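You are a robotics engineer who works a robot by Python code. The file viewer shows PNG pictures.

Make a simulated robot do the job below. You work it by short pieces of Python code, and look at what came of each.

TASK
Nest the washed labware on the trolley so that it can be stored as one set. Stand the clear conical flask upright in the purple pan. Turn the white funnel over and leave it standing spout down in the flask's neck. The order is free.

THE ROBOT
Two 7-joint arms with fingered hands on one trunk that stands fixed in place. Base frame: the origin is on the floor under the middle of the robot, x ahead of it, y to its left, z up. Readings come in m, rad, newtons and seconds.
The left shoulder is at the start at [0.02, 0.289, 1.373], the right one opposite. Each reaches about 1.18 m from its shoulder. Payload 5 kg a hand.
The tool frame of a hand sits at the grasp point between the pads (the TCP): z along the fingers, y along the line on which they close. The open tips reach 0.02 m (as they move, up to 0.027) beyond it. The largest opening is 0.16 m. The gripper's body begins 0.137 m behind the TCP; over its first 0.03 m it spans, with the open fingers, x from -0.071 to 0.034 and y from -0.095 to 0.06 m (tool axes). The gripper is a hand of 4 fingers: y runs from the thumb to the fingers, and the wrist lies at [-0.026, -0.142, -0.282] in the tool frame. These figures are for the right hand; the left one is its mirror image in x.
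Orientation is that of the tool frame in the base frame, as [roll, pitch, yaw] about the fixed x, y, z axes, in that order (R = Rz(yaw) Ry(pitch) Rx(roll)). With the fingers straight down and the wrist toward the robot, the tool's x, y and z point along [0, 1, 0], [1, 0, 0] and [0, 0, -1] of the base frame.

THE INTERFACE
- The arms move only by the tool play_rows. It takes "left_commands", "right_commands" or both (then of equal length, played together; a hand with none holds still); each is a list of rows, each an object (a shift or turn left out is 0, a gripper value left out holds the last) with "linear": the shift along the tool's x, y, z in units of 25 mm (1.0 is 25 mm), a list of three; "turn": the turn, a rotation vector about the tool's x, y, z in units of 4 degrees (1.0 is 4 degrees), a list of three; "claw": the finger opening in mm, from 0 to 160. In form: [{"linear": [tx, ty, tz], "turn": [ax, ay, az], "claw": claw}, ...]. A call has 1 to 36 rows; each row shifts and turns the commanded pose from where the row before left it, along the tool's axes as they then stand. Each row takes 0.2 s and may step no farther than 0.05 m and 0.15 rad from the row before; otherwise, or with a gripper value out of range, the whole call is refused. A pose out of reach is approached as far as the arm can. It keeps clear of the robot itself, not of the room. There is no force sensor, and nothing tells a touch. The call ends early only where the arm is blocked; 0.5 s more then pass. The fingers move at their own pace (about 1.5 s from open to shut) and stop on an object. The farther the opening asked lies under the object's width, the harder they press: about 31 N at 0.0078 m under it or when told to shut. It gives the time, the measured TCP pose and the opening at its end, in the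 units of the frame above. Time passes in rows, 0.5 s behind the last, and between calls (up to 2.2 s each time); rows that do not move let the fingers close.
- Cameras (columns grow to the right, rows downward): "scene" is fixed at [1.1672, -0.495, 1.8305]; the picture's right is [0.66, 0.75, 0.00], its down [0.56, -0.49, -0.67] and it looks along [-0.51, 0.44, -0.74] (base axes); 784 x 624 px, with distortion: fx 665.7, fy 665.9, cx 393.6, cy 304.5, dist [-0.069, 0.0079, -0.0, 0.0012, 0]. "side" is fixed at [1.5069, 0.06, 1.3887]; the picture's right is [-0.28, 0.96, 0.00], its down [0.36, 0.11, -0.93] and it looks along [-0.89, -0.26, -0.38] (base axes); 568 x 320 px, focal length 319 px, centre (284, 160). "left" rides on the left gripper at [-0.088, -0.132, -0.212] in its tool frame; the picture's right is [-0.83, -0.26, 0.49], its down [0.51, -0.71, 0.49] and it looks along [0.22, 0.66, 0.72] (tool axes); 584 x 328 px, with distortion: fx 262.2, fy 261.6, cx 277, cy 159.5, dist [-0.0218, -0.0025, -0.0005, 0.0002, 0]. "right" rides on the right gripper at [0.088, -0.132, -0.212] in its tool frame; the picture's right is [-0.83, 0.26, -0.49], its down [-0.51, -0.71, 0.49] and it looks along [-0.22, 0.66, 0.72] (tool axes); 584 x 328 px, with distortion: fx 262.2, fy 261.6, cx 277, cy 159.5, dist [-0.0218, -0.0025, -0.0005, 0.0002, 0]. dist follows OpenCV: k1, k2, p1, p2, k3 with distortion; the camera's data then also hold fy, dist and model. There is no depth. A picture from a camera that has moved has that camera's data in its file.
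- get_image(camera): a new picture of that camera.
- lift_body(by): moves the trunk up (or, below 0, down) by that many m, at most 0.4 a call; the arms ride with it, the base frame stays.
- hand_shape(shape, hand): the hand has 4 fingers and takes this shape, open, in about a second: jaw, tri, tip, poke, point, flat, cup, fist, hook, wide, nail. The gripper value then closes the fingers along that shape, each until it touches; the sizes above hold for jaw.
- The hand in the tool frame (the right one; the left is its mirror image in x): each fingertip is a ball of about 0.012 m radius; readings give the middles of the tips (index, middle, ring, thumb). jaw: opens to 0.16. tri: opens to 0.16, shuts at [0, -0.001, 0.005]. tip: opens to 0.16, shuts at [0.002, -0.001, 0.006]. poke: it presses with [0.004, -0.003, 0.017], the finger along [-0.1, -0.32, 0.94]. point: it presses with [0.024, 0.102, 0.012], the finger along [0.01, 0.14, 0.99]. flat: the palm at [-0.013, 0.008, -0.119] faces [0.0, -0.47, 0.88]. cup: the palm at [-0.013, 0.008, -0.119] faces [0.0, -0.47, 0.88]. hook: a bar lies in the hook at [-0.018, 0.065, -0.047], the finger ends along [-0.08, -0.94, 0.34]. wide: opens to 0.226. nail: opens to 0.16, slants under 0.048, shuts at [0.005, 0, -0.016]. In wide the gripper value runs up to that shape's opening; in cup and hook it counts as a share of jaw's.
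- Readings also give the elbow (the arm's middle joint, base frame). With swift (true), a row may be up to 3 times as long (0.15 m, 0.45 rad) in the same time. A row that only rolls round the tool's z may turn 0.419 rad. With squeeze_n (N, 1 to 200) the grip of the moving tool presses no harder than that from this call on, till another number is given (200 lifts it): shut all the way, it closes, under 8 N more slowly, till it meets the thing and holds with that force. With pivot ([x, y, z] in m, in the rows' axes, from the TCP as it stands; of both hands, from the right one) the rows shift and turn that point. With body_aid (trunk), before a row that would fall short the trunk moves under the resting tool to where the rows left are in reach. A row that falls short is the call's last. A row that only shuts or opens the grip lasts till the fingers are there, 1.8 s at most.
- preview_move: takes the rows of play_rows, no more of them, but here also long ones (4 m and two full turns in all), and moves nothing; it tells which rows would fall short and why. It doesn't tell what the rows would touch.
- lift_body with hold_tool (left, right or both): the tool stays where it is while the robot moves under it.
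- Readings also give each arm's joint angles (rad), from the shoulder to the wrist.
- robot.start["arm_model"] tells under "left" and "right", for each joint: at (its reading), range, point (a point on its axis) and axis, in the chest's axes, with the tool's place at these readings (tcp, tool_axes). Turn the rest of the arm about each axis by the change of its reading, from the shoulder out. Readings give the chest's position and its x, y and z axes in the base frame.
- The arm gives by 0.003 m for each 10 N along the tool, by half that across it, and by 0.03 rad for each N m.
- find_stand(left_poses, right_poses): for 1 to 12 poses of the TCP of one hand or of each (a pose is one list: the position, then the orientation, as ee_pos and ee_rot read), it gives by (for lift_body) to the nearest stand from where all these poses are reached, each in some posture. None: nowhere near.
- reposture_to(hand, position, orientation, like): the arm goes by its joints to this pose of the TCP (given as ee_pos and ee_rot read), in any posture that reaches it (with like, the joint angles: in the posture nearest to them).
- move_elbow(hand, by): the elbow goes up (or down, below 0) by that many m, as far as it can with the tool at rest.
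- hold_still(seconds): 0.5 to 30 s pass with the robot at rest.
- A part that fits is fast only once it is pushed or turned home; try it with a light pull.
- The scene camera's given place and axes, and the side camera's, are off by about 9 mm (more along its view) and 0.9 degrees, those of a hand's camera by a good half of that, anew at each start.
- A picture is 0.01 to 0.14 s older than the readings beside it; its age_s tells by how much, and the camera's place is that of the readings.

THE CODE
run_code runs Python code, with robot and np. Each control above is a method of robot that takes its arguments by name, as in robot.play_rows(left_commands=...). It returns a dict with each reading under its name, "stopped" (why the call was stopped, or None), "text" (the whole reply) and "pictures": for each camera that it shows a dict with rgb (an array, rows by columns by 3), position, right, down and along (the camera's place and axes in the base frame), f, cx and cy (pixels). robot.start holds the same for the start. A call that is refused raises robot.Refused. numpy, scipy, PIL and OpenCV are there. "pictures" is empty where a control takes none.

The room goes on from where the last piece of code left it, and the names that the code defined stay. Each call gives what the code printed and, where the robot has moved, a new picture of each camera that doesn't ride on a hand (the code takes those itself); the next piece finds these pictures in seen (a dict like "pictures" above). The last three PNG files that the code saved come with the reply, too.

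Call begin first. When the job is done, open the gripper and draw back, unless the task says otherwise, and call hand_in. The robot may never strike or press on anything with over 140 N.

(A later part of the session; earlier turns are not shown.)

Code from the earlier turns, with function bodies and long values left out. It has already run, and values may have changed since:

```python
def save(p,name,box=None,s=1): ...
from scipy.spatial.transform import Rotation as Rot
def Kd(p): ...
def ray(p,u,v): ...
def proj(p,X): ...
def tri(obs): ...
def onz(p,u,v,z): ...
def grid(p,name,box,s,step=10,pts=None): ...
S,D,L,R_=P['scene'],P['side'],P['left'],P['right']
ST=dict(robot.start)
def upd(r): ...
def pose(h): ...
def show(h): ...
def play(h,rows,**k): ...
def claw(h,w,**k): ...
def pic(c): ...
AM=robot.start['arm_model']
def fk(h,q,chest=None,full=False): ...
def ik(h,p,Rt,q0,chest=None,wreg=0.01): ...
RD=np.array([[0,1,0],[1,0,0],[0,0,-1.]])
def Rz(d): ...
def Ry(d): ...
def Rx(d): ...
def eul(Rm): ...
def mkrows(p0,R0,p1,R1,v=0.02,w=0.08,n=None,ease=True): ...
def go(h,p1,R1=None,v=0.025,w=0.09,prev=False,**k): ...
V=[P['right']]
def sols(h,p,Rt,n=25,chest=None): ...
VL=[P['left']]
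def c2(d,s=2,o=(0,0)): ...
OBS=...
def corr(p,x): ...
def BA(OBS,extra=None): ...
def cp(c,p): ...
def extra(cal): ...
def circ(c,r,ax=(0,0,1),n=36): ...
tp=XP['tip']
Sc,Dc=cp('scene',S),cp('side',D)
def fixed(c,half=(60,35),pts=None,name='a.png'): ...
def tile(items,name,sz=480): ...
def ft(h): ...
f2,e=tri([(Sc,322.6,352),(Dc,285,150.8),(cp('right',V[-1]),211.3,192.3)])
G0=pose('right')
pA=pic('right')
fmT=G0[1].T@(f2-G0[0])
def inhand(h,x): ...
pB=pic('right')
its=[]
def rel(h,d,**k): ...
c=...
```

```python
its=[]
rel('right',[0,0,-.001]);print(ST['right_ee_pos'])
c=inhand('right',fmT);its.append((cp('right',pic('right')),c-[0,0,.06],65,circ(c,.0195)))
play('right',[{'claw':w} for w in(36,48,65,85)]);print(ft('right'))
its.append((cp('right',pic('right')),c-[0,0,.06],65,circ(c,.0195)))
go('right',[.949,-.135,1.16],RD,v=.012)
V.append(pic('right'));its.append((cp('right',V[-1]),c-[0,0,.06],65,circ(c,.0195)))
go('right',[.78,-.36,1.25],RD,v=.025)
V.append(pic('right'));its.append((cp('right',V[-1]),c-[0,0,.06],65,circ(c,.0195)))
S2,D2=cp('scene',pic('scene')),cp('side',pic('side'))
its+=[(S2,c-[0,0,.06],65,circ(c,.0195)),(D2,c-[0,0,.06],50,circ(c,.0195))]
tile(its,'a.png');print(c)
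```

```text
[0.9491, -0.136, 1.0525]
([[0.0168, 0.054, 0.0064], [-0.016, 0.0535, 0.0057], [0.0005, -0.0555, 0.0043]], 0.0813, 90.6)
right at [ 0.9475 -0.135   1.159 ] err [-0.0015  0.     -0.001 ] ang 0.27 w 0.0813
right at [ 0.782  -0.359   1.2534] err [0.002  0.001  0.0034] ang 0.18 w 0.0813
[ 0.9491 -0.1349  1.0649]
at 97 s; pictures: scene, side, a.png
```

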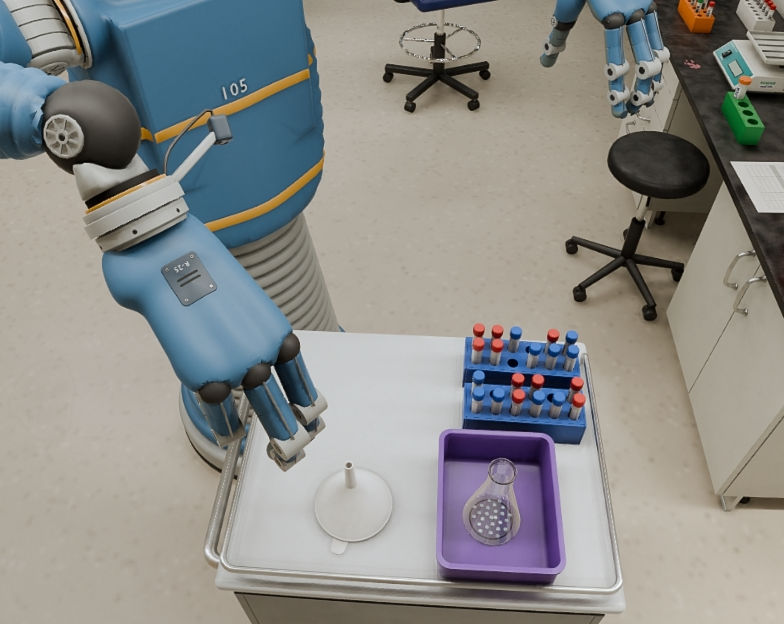

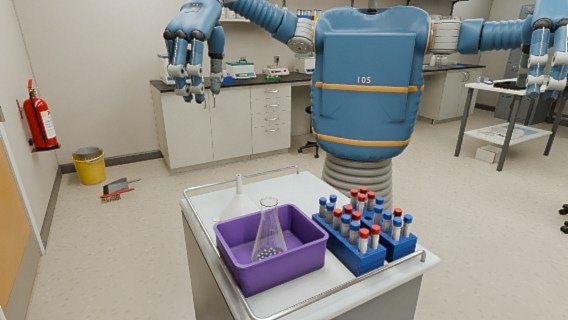

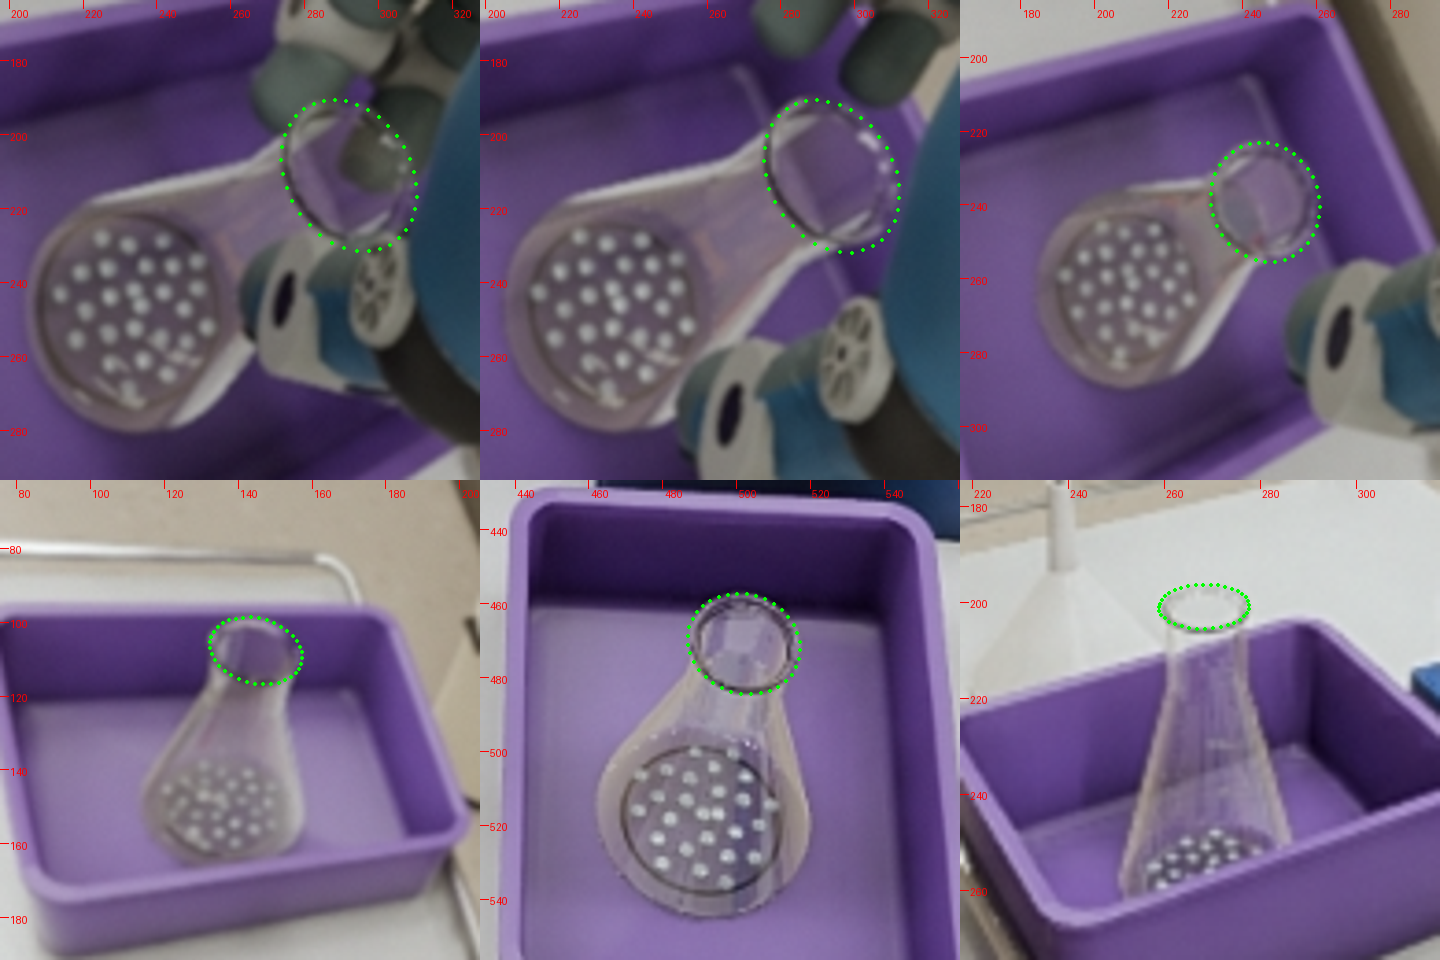

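```python
FM=np.array([.9488,-.1352,1.065])
go('right',[.66,-.55,1.30],RD);show('right')
tab=onz(Sc,337.5,554,.922);print('tab end',tab,tab-tp,np.degrees(np.arctan2(*(tab-tp)[[1,0]])))
def sim(h,q,way,n=8):
    lo,hi=np.array(AM[h]['range']).T
    p0,R0=fk(h,q)
    for p1,R1 in way:
        rv=Rot.from_matrix(R0.T@R1).as_rotvec();mm=9;me=0
        for s in np.linspace(0,1,n+1)[1:]:
            q,e,a=ik(h,p0+(np.array(p1)-p0)*s,R0@Rot.from_rotvec(rv*s).as_matrix(),q);mm=min(mm,(q-lo).min(),(hi-q).min());me=max(me,e)
        print('  ',np.round(q,2),'margin',round(mm,2),'err',round(me,4),'elb',np.round(fk(h,q,full=True)[2][3],2))
        p0,R0=np.array(p1),R1
    return q
RLg=Rz(-30)@RD
for q0 in([1.9,0.6,1.2,1.7,1.5,.8,-2.4],[1.9,0.6,1.2,1.7,-1.6,-.8,.7]):
    q,_,_=ik('left',np.array([.72,.05,1.25]),RLg,np.array(q0));print(q)
    sim('left',q,[([.8,-.27,1.15],RLg),([.8,-.27,1.007],RLg),([.78,-.26,1.15],RLg),([.70,-.15,1.25],RD),([.70,-.12,1.28],Rx(-60)@RD),([.70,-.10,1.30],Rx(-120)@RD),([.70,-.10,1.30],Rx(-120)@RD@Rz(30)),([.70,-.10,1.30],Rx(-120)@RD@Rz(-30))])
print(robot.find_stand(left_poses=[[.8,-.27,1.007]+eul(RLg)])['text'])
```

```text
right at [ 0.6589 -0.5505  1.3018] err [-0.0011 -0.0005  0.0018] ang 0.16 w 0.0814
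right [0.6589, -0.5505, 1.3018] [-3.14, 0.002, 1.572] w 0.0814 q [2.552, 1.271, 0.876, 1.754, -1.541, -1.183, 0.442] elb [0.1271, -0.7074, 1.495] chest [0.0081, -0.0002, 1.3741]
tab end [ 0.844  -0.3344  0.922 ] [ 0.0441 -0.0644 -0.1185] -55.58633066593423
[ 2.0502  0.5322  1.2678  1.6712  1.5881  0.952  -2.4668]
   [ 1.78 -0.24  1.29  0.8   1.6   0.92 -2.54] margin 0.16 err 0.0 elb [0.44 0.15 1.45]
   [ 1.61 -0.26  1.18  0.78  1.49  0.77 -2.46] margin 0.14 err 0.0 elb [0.44 0.14 1.38]
   [ 1.81 -0.18  1.27  0.95  1.56  0.91 -2.44] margin 0.16 err 0.0 elb [0.44 0.18 1.47]
   [ 2.13 -0.01  1.21  1.42  1.53  1.21 -1.69] margin 0.26 err 0.0 elb [0.4  0.25 1.6 ]
   [ 1.7   0.62  1.46  1.89  0.85  0.53 -0.99] margin 0.49 err 0.0 elb [0.4  0.52 1.42]
   [ 0.56  0.32  2.39  1.73  0.19 -0.07 -0.78] margin 0.17 err 0.0 elb [0.27 0.41 1.02]
   [ 0.48  0.11  2.55  1.52  0.04 -0.47 -1.21] margin 0.02 err 0.0 elb [0.25 0.32 0.99]
   [ 0.87  0.57  2.08  1.82  0.69  0.07 -0.52] margin 0.06 err 0.0 elb [0.33 0.5  1.14]
[ 2.0575  0.5302  1.2575  1.6713 -1.5476 -0.9445  0.6747]
   [ 1.78 -0.24  1.29  0.8  -1.54 -0.92  0.6 ] margin 0.16 err 0.0 elb [0.44 0.15 1.46]
   [ 1.62 -0.26  1.17  0.78 -1.65 -0.77  0.68] margin 0.14 err 0.0 elb [0.44 0.14 1.38]
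   [ 1.82 -0.18  1.27  0.95 -1.57 -0.91  0.7 ] margin 0.15 err 0.0 elb [0.44 0.18 1.47]
   [ 2.14 -0.01  1.2   1.42 -1.6  -1.2   1.45] margin 0.26 err 0.0 elb [0.4  0.25 1.6 ]
   [ 1.71  0.62  1.45  1.89 -2.3  -0.52  2.16] margin 0.49 err 0.0 elb [0.4  0.52 1.42]
   [ 0.57  0.32  2.38  1.73 -2.84  0.08  2.26] margin 0.02 err 0.0 elb [0.27 0.41 1.03]
   [ 0.53  0.18  2.44  1.52 -2.84  0.48  1.74] margin 0.02 err 0.0 elb [0.27 0.35 1.01]
   [ 0.84  0.55  2.12  1.82 -2.2  -0.09  2.34] margin 0.07 err 0.0 elb [0.33 0.5  1.13]
by: 0.0
at 101 s; pictures: scene, side
```

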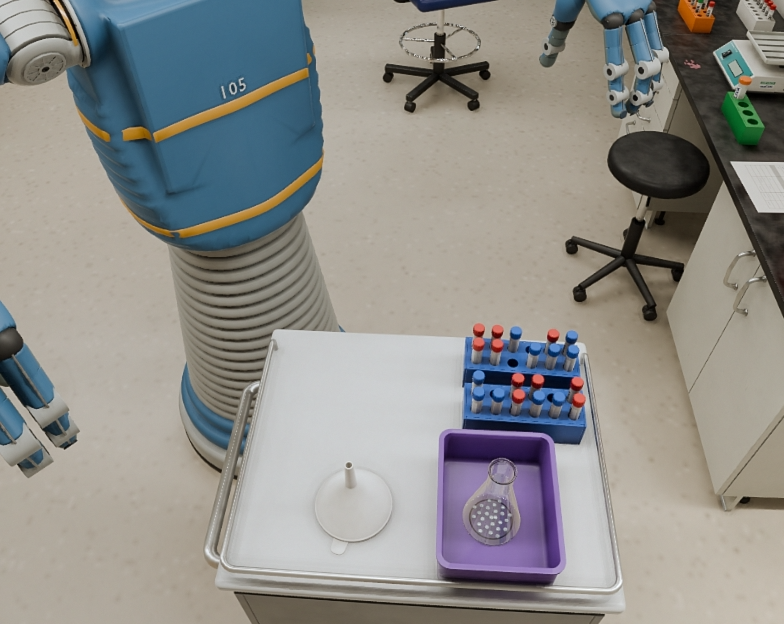

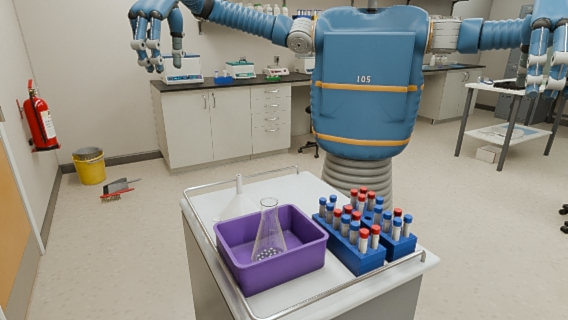

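```python
upd(robot.hand_shape(shape='tri',hand='left'))
claw('left',60,squeeze_n=6)
go('left',[.70,-.08,1.28],RD);show('left')
go('left',[.70,-.08,1.30],Rx(-55)@RD);show('left')
go('left',[.70,-.08,1.32],Rx(-110)@RD,prev=True)
go('left',[.70,-.08,1.32],Rx(-110)@RD);show('left')
print(ft('left'))
pL=pic('left');VL.append(pL);t,Rm=pose('left');tipsL=np.array(ST['left_fingertips'])@Rm.T+t
grid(cp('left',pL),'l.png',(220,130,350,310),6,pts=tipsL)
Sx,Dx=fixed(t,(70,50),tipsL)
```

```text
left at [ 0.6991 -0.0791  1.279 ] err [-0.0009  0.0009 -0.001 ] ang 0.59 w 0.0602
left [0.6991, -0.0791, 1.279] [-3.133, -0.005, 1.568] w 0.0602 q [1.78, 0.201, 1.749, 1.583, 1.145, 1.651, -1.82] elb [0.4545, 0.3438, 1.4731] chest [0.0092, -0.0055, 1.3727]
left at [ 0.6995 -0.081   1.2998] err [-0.0005 -0.001  -0.0002] ang 0.43 w 0.0602
left [0.6995, -0.081, 1.2998] [3.132, 0.965, 1.562] w 0.0602 q [1.312, 0.621, 2.054, 1.939, 1.011, 0.937, -1.48] elb [0.3919, 0.5218, 1.2911] chest [0.0099, -0.0044, 1.3721]
every row is in reach
left fingertips at the last pose, as now bent (base frame): [[0.741, -0.08, 1.338], [0.741, -0.09, 1.309], [0.688, -0.013, 1.249], [0.655, -0.084, 1.323]]
left at [ 0.7014 -0.0794  1.3212] err [0.0014 0.0006 0.0012] ang 0.38 w 0.0602
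left [0.7014, -0.0794, 1.3212] [0.01, 1.227, -1.559] w 0.0602 q [0.667, 0.478, 2.365, 1.871, 0.71, 0.117, -1.236] elb [0.2904, 0.4732, 1.0643] chest [0.0094, -0.0038, 1.3712]
([[-0.015, 0.042, 0.0056], [0.0152, 0.042, 0.0066], [-0.0002, -0.0436, 0.0054]], 0.0602, 115.9)
at 116 s; pictures: scene, side, l.png, a.png
```

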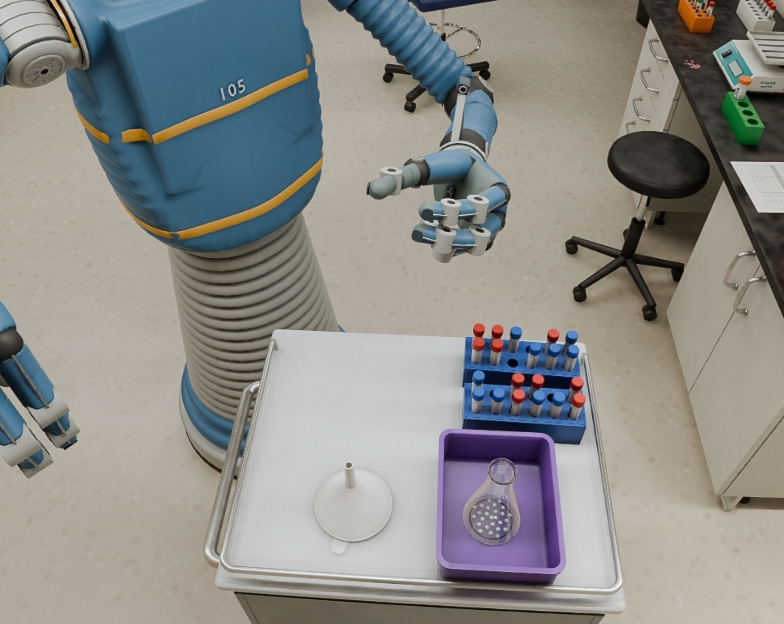

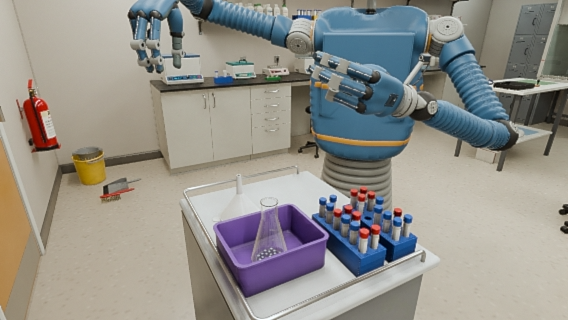

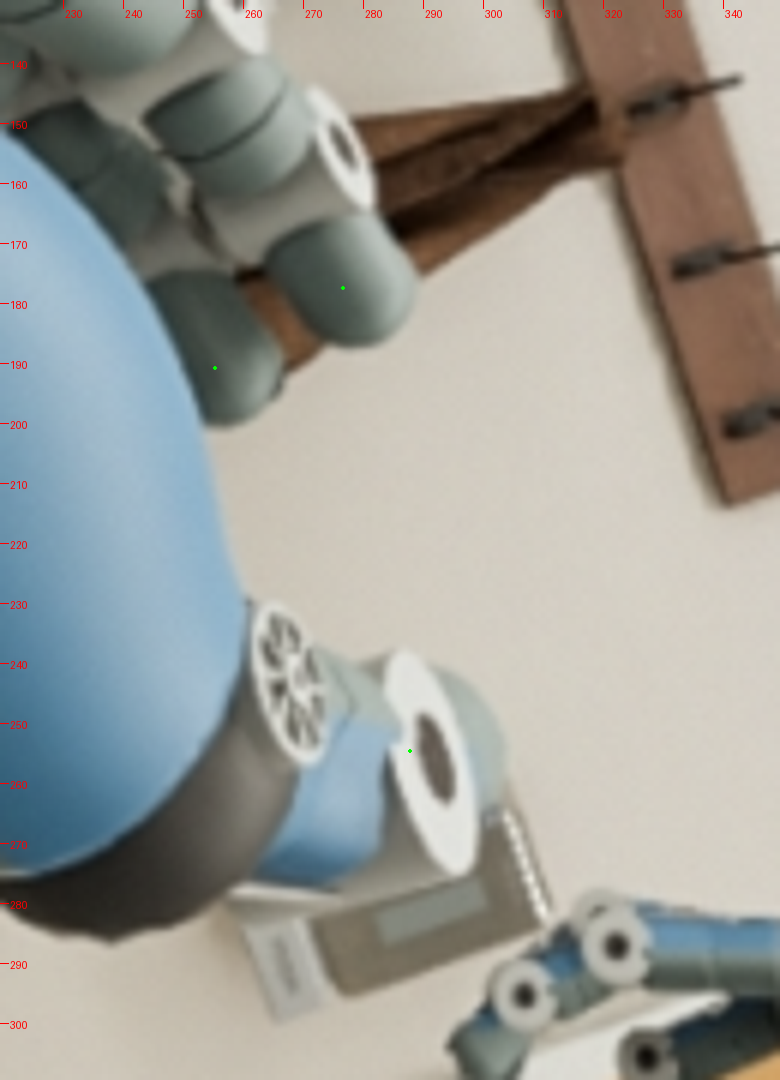

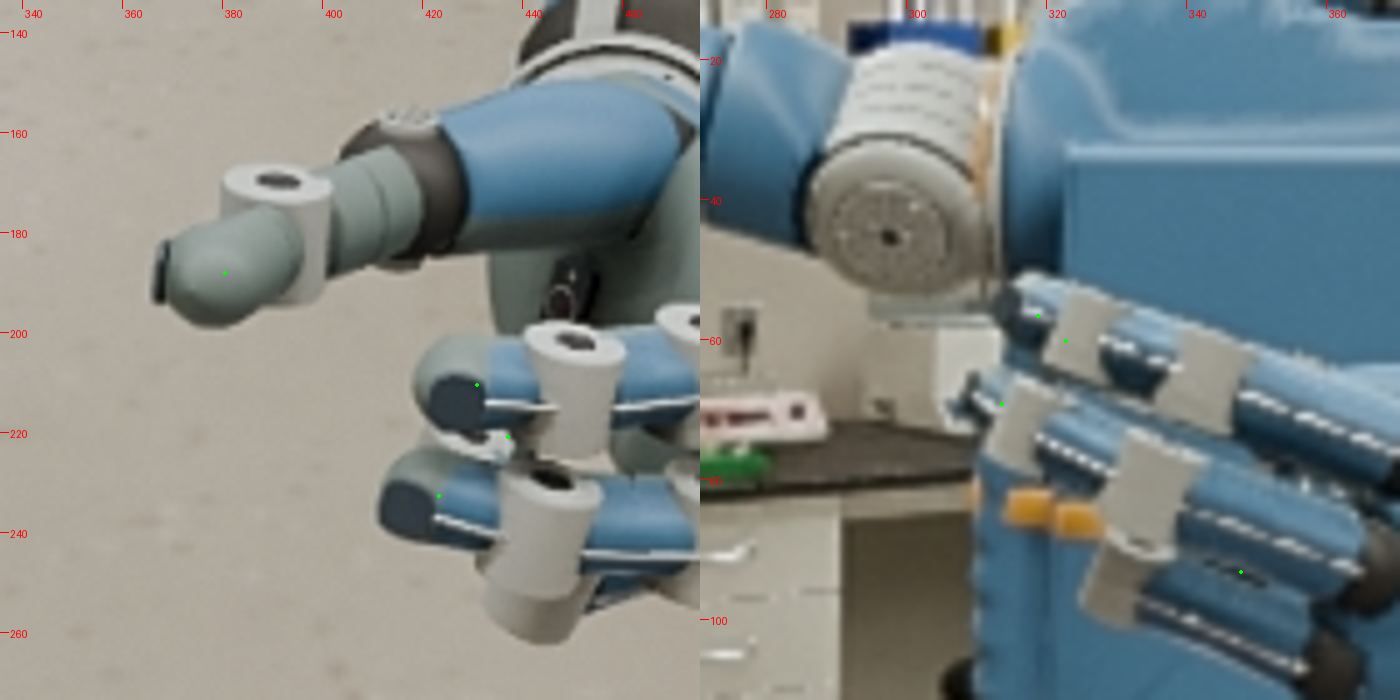

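```python
pLraw=pL
def extra2(cal):
    a=extra(cal)
    b=((proj(corr(pLraw,cal[1]),tipsL[[0,1,3]])-np.array([[278.5,177.3],[256.5,190.3],[290.5,254]]))/np.array([[1,1],[1,1],[1.5,2]])).ravel()
    c=((proj(corr(S,cal[2]),tipsL[[0,1,3]])-np.array([[428.3,210],[421.5,233],[378.3,188.5]]))/2.5).ravel()
    return np.r_[a,b,c]
CAL,XP=BA(OBS,extra2);tp=XP['tip']
go('left',[.70,-.08,1.30],Rx(-55)@RD)
go('left',[.72,-.10,1.26],Rz(-10)@RD);show('left')
RLg=Rz(-30)@RD
go('left',[tp[0],tp[1],1.15],RLg,prev=True)
```

```text
right 0.29 0.66 E
right 0.31 0.83 fm
right 0.23 0.67 D
right 0.17 0.34 tip
right 0.32 0.85 A
left 0.41 0.76 G
left 0.21 0.46 D
left 0.24 0.45 tip
scene 0.27 0.62 tip
side 0.16 0.38 fm
{'right': array([-0.0032,  0.002 ,  0.0118, -0.0023, -0.003 , -0.0028]), 'left': array([-0.0015,  0.0025, -0.0061,  0.0051,  0.0006,  0.0078]), 'scene': array([-0.0049,  0.0029, -0.0183,  0.0001, -0.0065,  0.0052]), 'side': array([ 0.0007, -0.0029,  0.0059,  0.0034,  0.0055, -0.0021])}
[[0.0013 0.0012 0.002  0.0034 0.0034 0.0027]
 [0.0014 0.0014 0.0019 0.0039 0.0038 0.0032]
 [0.0046 0.0043 0.004  0.0047 0.0046 0.0038]
 [0.0039 0.0046 0.0038 0.0053 0.0045 0.0053]]
A [0.7375 0.0498 1.0138] [0.0014 0.001  0.0019]
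B [0.7576 0.0278 1.0138] [0.0014 0.001  0.0019]
C [ 0.8026 -0.0186  1.0133] [0.0014 0.001  0.0019]
D [ 0.8235 -0.0407  1.0139] [0.0014 0.001  0.002 ]
E [0.9319 0.0626 1.0136] [0.0018 0.0012 0.0021]
F [0.911  0.0844 1.0129] [0.0017 0.0012 0.0021]
G [0.8252 0.1308 1.0135] [0.0016 0.0012 0.0021]
fm [ 0.5985 -0.0974  1.0599] [0.0012 0.001  0.0017]
r1a [0.7114 0.0511 0.9204] [0.0015 0.0013 0.0024]
r1b [0.7563 0.0031 0.9191] [0.0016 0.0014 0.0026]
r2a [ 0.7769 -0.0189  0.9213] [0.0017 0.0014 0.0027]
r2b [ 0.8192 -0.0676  0.9255] [0.0023 0.0015 0.0035]
tip [ 0.8005 -0.2696  1.0402] [0.0014 0.0012 0.0019]
left at [ 0.6992 -0.0795  1.2993] err [-0.0008  0.0005 -0.0007] ang 0.17 w 0.0602
left at [ 0.7181 -0.1015  1.2608] err [-0.0019 -0.0015  0.0008] ang 0.5 w 0.0602
left [0.7181, -0.1015, 1.2608] [-3.134, -0.003, 1.393] w 0.0602 q [1.772, 0.199, 1.716, 1.529, 1.166, 1.497, -1.991] elb [0.4552, 0.346, 1.4639] chest [0.0098, -0.007, 1.3701]
every row is in reach
left fingertips at the last pose, as now bent (base frame): [[0.832, -0.303, 1.146], [0.846, -0.277, 1.146], [0.815, -0.224, 1.238], [0.764, -0.248, 1.146]]
at 123 s; pictures: scene, side
```

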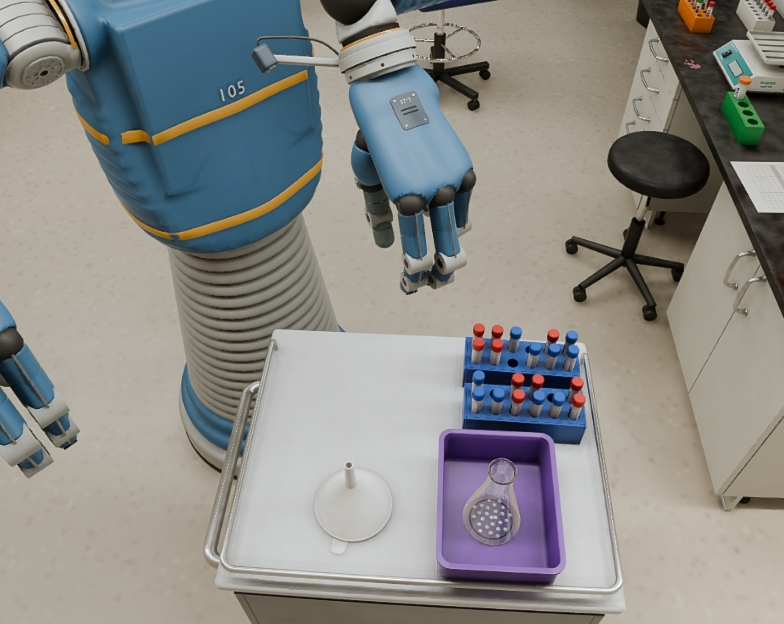

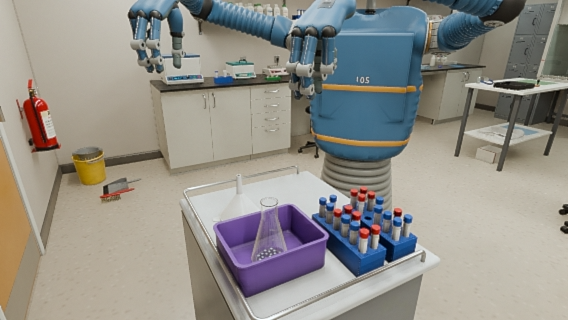

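```python
def fun(tip,m):
    m=np.array(m,float)
    return np.r_[circ(tip,.0055,m,8),circ(tip+m*.052,.008,m,8),circ(tip+m*.118,.0575,m,36)]
gl=np.array([tp[0],tp[1],0])-RLg[:,1]*.003
its=[]
for z in(1.15,1.075):
    go('left',gl+[0,0,z],RLg,v=.018);show('left')
    VL.append(pic('left'));its.append((cp('left',VL[-1]),tp-[0,0,.05],70,fun(tp,[0,0,-1])))
its.append((cp('side',pic('side')),tp,50,fun(tp,[0,0,-1])))
tile(its,'a.png')
```

```text
left at [ 0.8015 -0.2668  1.1534] err [0.0036 0.0013 0.0034] ang 0.5 w 0.0602
left [0.8015, -0.2668, 1.1534] [3.134, 0.004, 1.049] w 0.0602 q [1.627, -0.162, 1.669, 0.92, 1.19, 1.119, -2.51] elb [0.4533, 0.1826, 1.3954] chest [0.0106, -0.0066, 1.3696]
left at [ 0.7962 -0.2707  1.0745] err [-0.0017 -0.0026 -0.0005] ang 0.07 w 0.0602
left [0.7962, -0.2707, 1.0745] [3.141, 0.001, 1.047] w 0.0602 q [1.513, -0.164, 1.648, 0.934, 1.087, 1.063, -2.475] elb [0.4541, 0.1845, 1.3537] chest [0.0102, -0.0073, 1.3734]
at 128 s; pictures: scene, side, a.png
```

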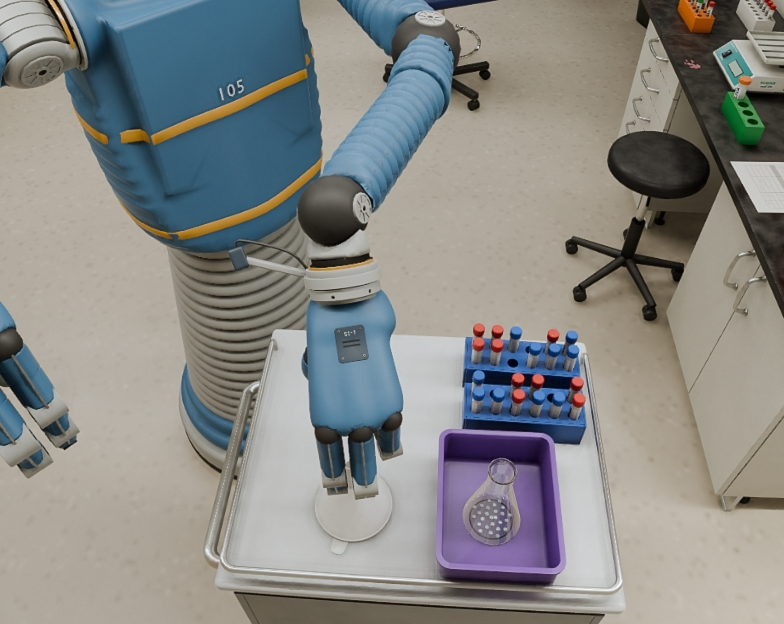

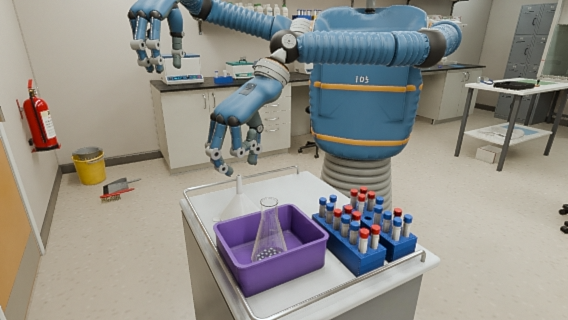

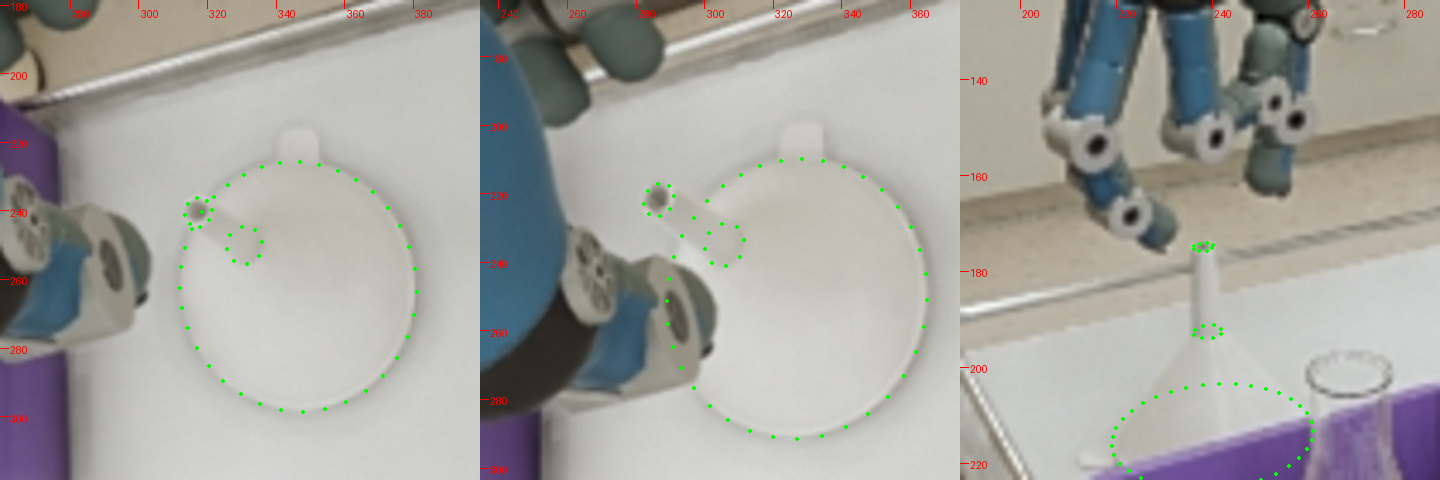

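```python
go('left',gl+[0,0,1.03],RLg,v=.012)
its=[]
its.append((cp('left',pic('left')),tp-[0,0,.05],70,fun(tp,[0,0,-1])))
go('left',gl+[0,0,1.008],RLg,v=.008)
its.append((cp('left',pic('left')),tp-[0,0,.05],70,fun(tp,[0,0,-1])))
play('left',[{'claw':w} for w in(45,30)],squeeze_n=6);print(ft('left'))
p=cp('left',pic('left'));its.append((p,tp-[0,0,.05],70,fun(tp,[0,0,-1])))
t,Rm=pose('left');print('tip in tool',Rm.T@(tp-t))
its.append((p,tp-[0,0,.02],30,fun(tp,[0,0,-1])))
its.append((cp('side',pic('side')),tp-[0,0,.03],35,fun(tp,[0,0,-1])))
tile(its,'a.png')
```

```text
left at [ 0.796  -0.2673  1.0286] err [-0.0019  0.0008 -0.0014] ang 0.12 w 0.0602
left at [ 0.7995 -0.2688  1.0073] err [ 0.0016 -0.0007 -0.0007] ang 0.12 w 0.0602
([[-0.015, 0.0271, 0.0059], [0.0163, 0.0271, 0.005], [0.0006, -0.029, 0.0042]], 0.0318, 133.6)
tip in tool [-0.0004  0.0012 -0.0327]
at 134 s; pictures: scene, side, a.png
```

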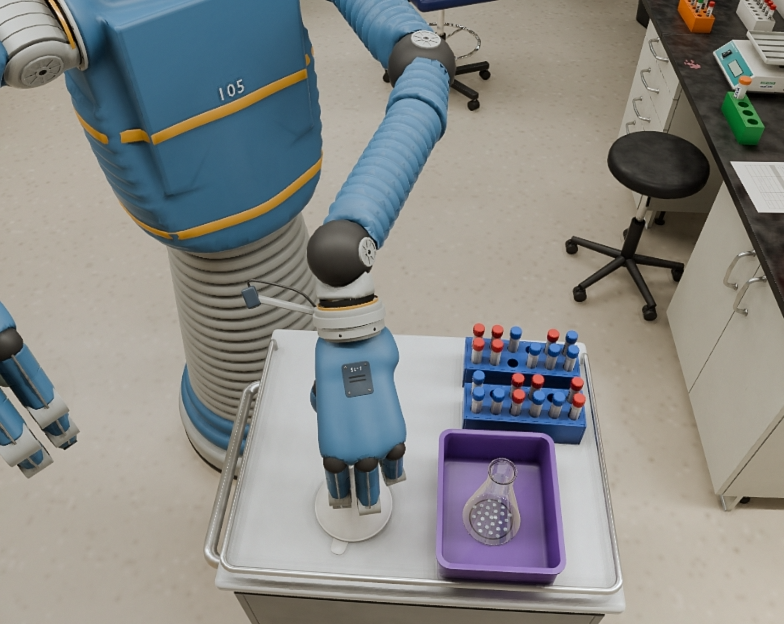

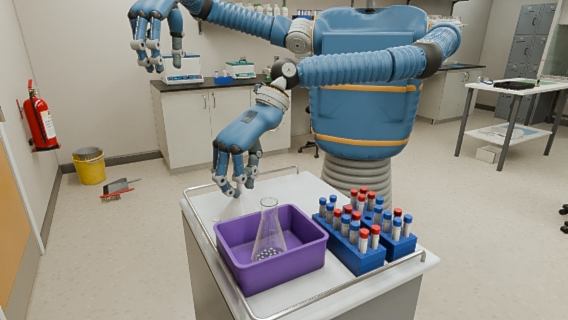

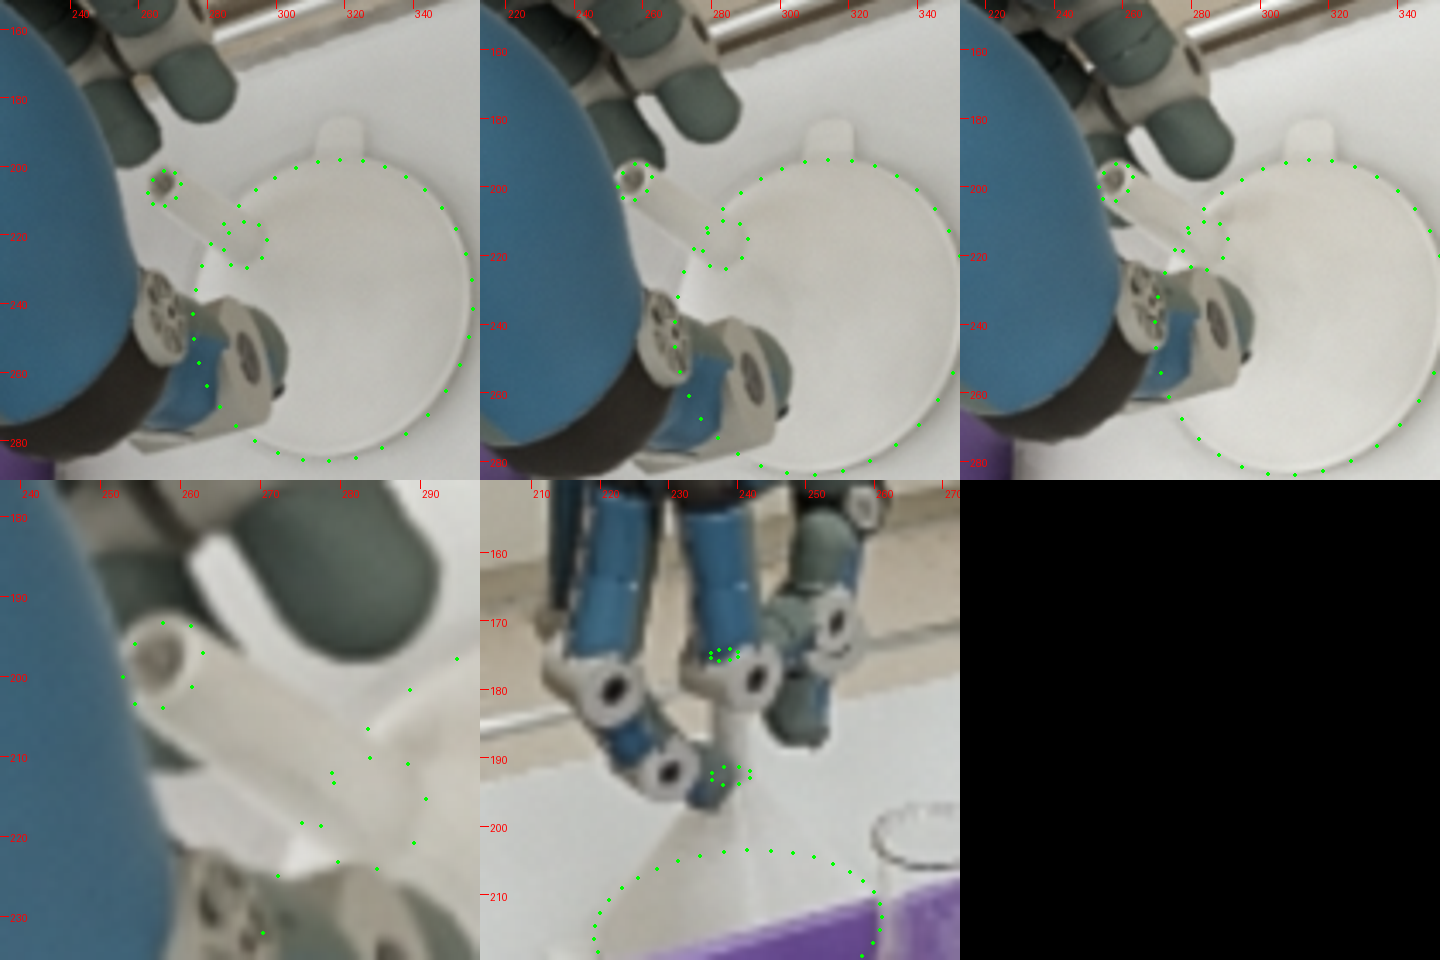

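```python
play('left',[{'linear':[0,-.06,0]}])
its=[]
for w,sq in((18,6),(0,6),(0,14)):
    claw('left',w,squeeze_n=sq);print(ft('left'))
    its.append((cp('left',pic('left')),tp-[0,0,.05],70,fun(tp,[0,0,-1])))
tile(its,'a.png');show('left')
```

```text
([[-0.0154, 0.0222, 0.0063], [0.0159, 0.0223, 0.005], [0.0, -0.0229, 0.004]], 0.0197, 135.4)
([[-0.016, 0.0133, 0.0062], [0.0143, 0.014, 0.0073], [-0.0001, -0.0176, 0.0049]], 0.0051, 136.9)
([[-0.0162, 0.0128, 0.0066], [0.0157, 0.0134, 0.0067], [-0.0017, -0.0162, 0.0055]], 0.0028, 137.5)
left [0.7958, -0.2674, 1.0077] [-3.141, 0.0, 1.046] w 0.0028 q [1.445, -0.169, 1.59, 0.908, 1.056, 0.984, -2.459] elb [0.4523, 0.1793, 1.3196] chest [0.0101, -0.0071, 1.3734]
at 138 s; pictures: scene, side, a.png
```

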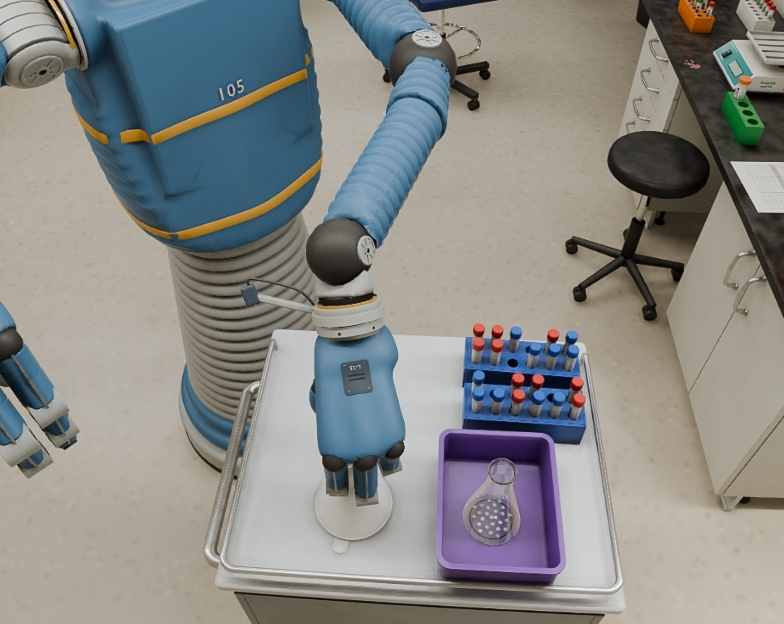

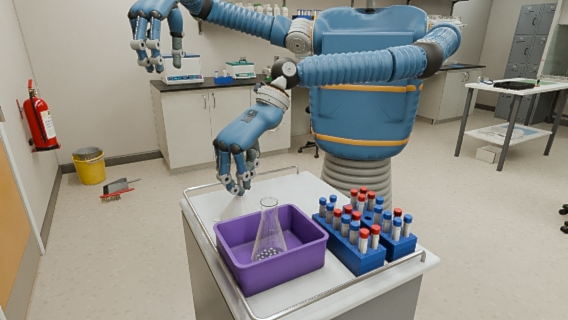

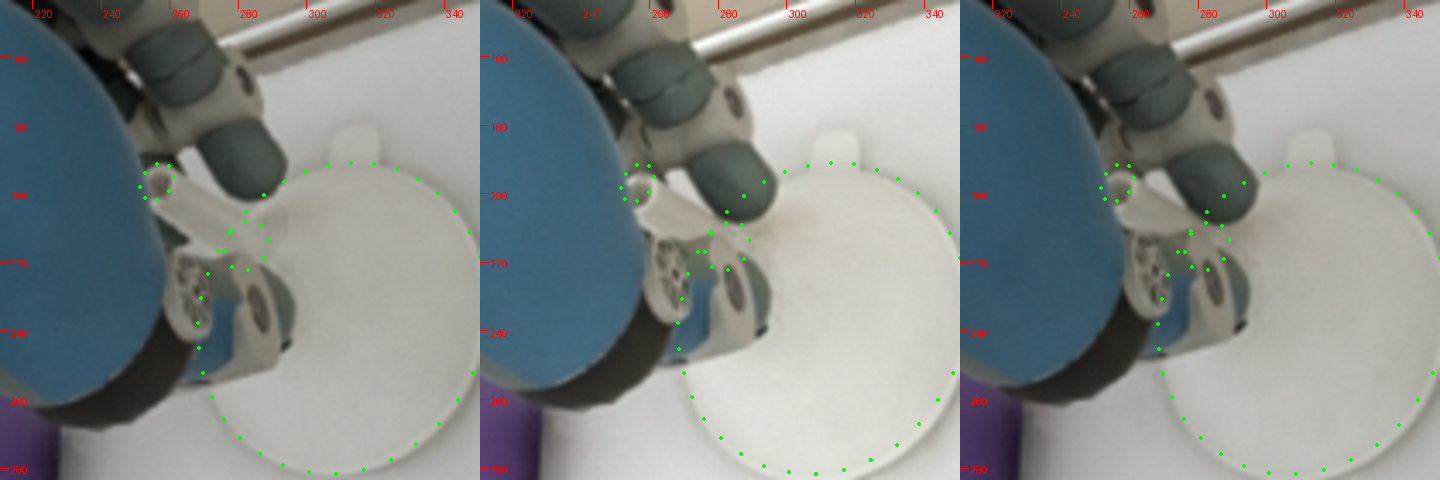

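```python
t,Rm=pose('left')
tipT=np.array([-0.0003,0.003,-0.0325])
def fpts(h='left',tipT_=None,mT=(0,0,1)):
    t,Rm=pose(h);tt=tipT if tipT_ is None else tipT_
    return fun(t+Rm@tt,Rm@np.array(mT,float)),t+Rm@(tt+.06*np.array(mT))
its=[]
def look():
    pts,c=fpts();its.append((cp('left',pic('left')),c,70,pts));print(ft('left'))
go('left',t+[0,0,.03],RLg,v=.006);look()
go('left',[.71,-.22,1.05],Rz(-15)@RD,v=.012,w=.05);look()
go('left',[.70,-.20,1.08],Rx(-35)@RD,v=.012,w=.05);look();show('left')
tile(its,'a.png')
```

```text
left at [ 0.7977 -0.2669  1.0378] err [0.0019 0.0005 0.0001] ang 0.08 w 0.0027
([[-0.0151, 0.0128, 0.0066], [0.0157, 0.0134, 0.0067], [-0.0017, -0.0162, 0.0055]], 0.0027, 139.5)
left at [ 0.7107 -0.2204  1.0518] err [ 0.0007 -0.0004  0.0018] ang 0.31 w 0.0041
([[-0.0156, 0.012, 0.0055], [0.0166, 0.0129, 0.0057], [-0.0007, -0.0162, 0.0035]], 0.0041, 142.3)
left at [ 0.7001 -0.1991  1.0783] err [ 0.0001  0.0009 -0.0017] ang 0.31 w 0.0041
([[-0.0156, 0.012, 0.0055], [0.0166, 0.0129, 0.0057], [-0.0007, -0.0162, 0.0035]], 0.0041, 145.8)
left [0.7001, -0.1991, 1.0783] [3.139, 0.615, 1.572] w 0.0041 q [1.299, 0.298, 1.728, 1.733, 0.686, 1.07, -1.395] elb [0.4423, 0.3863, 1.2639] chest [0.0102, -0.0042, 1.3713]
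at 146 s; pictures: scene, side, a.png
```

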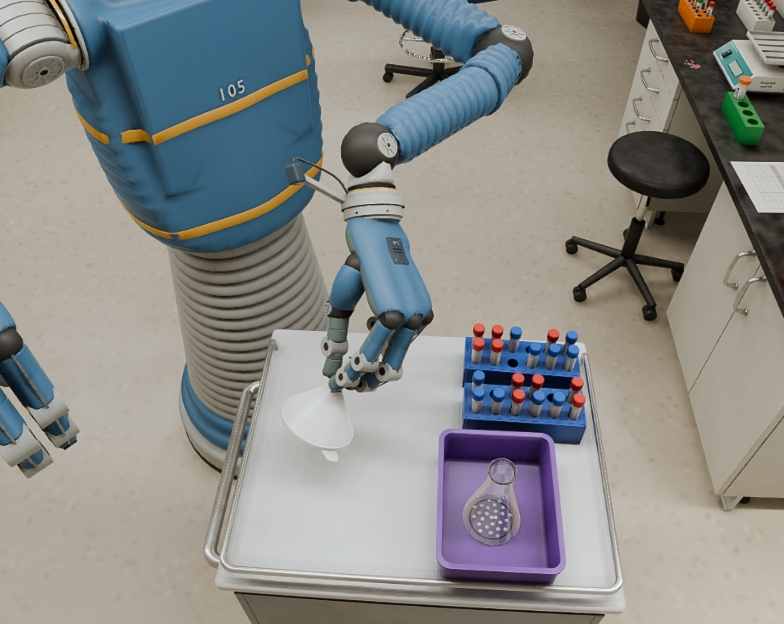

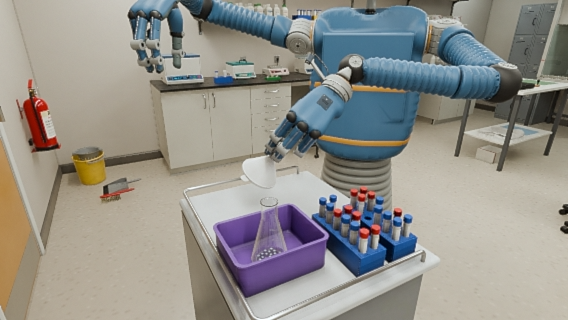

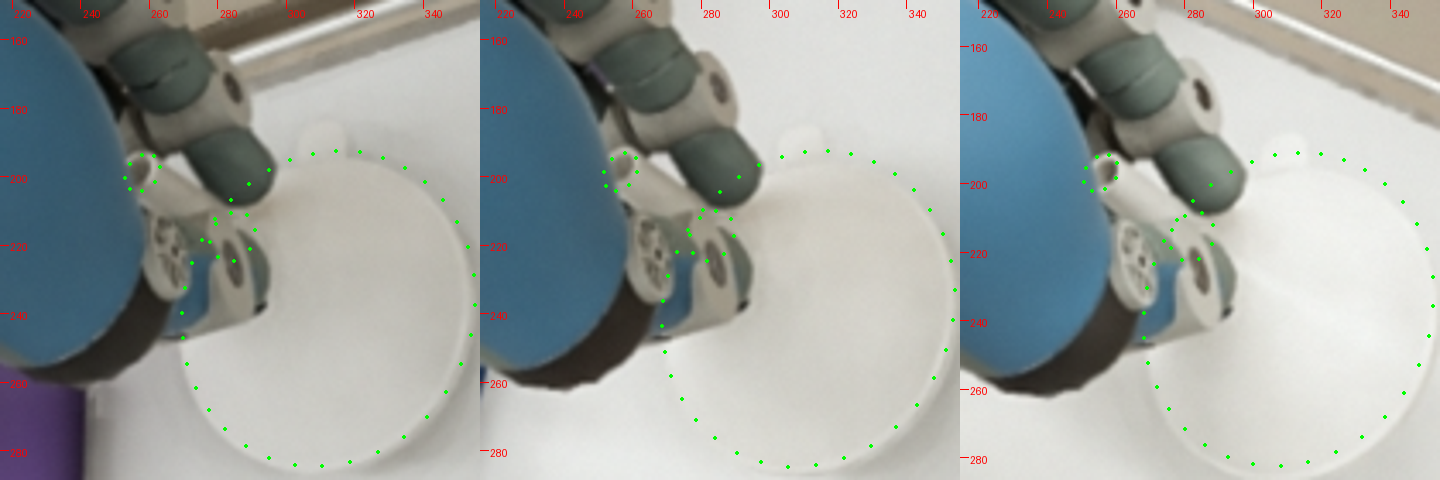

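```python
its=[]
go('left',[.70,-.15,1.19],Rx(-70)@RD,v=.015,w=.07);look()
go('left',[.70,-.11,1.30],Rx(-115)@RD,v=.015,w=.07);look();show('left')
upd(robot.hold_still(seconds=2));look()
pts,c=fpts()
S3,D3=cp('scene',pic('scene')),cp('side',pic('side'))
its+=[(S3,c,100,pts),(D3,c,45,pts)]
tile(its,'a.png')
```

```text
left at [ 0.6999 -0.1509  1.191 ] err [-0.0001 -0.0009  0.001 ] ang 0.17 w 0.0042
([[-0.0148, 0.0117, 0.0065], [0.0147, 0.013, 0.006], [-0.0007, -0.0162, 0.0035]], 0.0042, 148.5)
left at [ 0.6997 -0.1092  1.2982] err [-0.0003  0.0008 -0.0018] ang 0.33 w 0.0041
([[-0.0148, 0.0117, 0.0065], [0.0147, 0.013, 0.006], [-0.0001, -0.0163, 0.0031]], 0.0041, 152.0)
left [0.6997, -0.1092, 1.2982] [0.011, 1.133, -1.564] w 0.0041 q [0.606, 0.375, 2.356, 1.792, 0.49, 0.005, -1.075] elb [0.2798, 0.4284, 1.0358] chest [0.0102, -0.0048, 1.372]
([[-0.0148, 0.0117, 0.0065], [0.0147, 0.013, 0.006], [-0.0001, -0.0163, 0.0031]], 0.0041, 154.0)
at 154 s; pictures: scene, side, a.png
```

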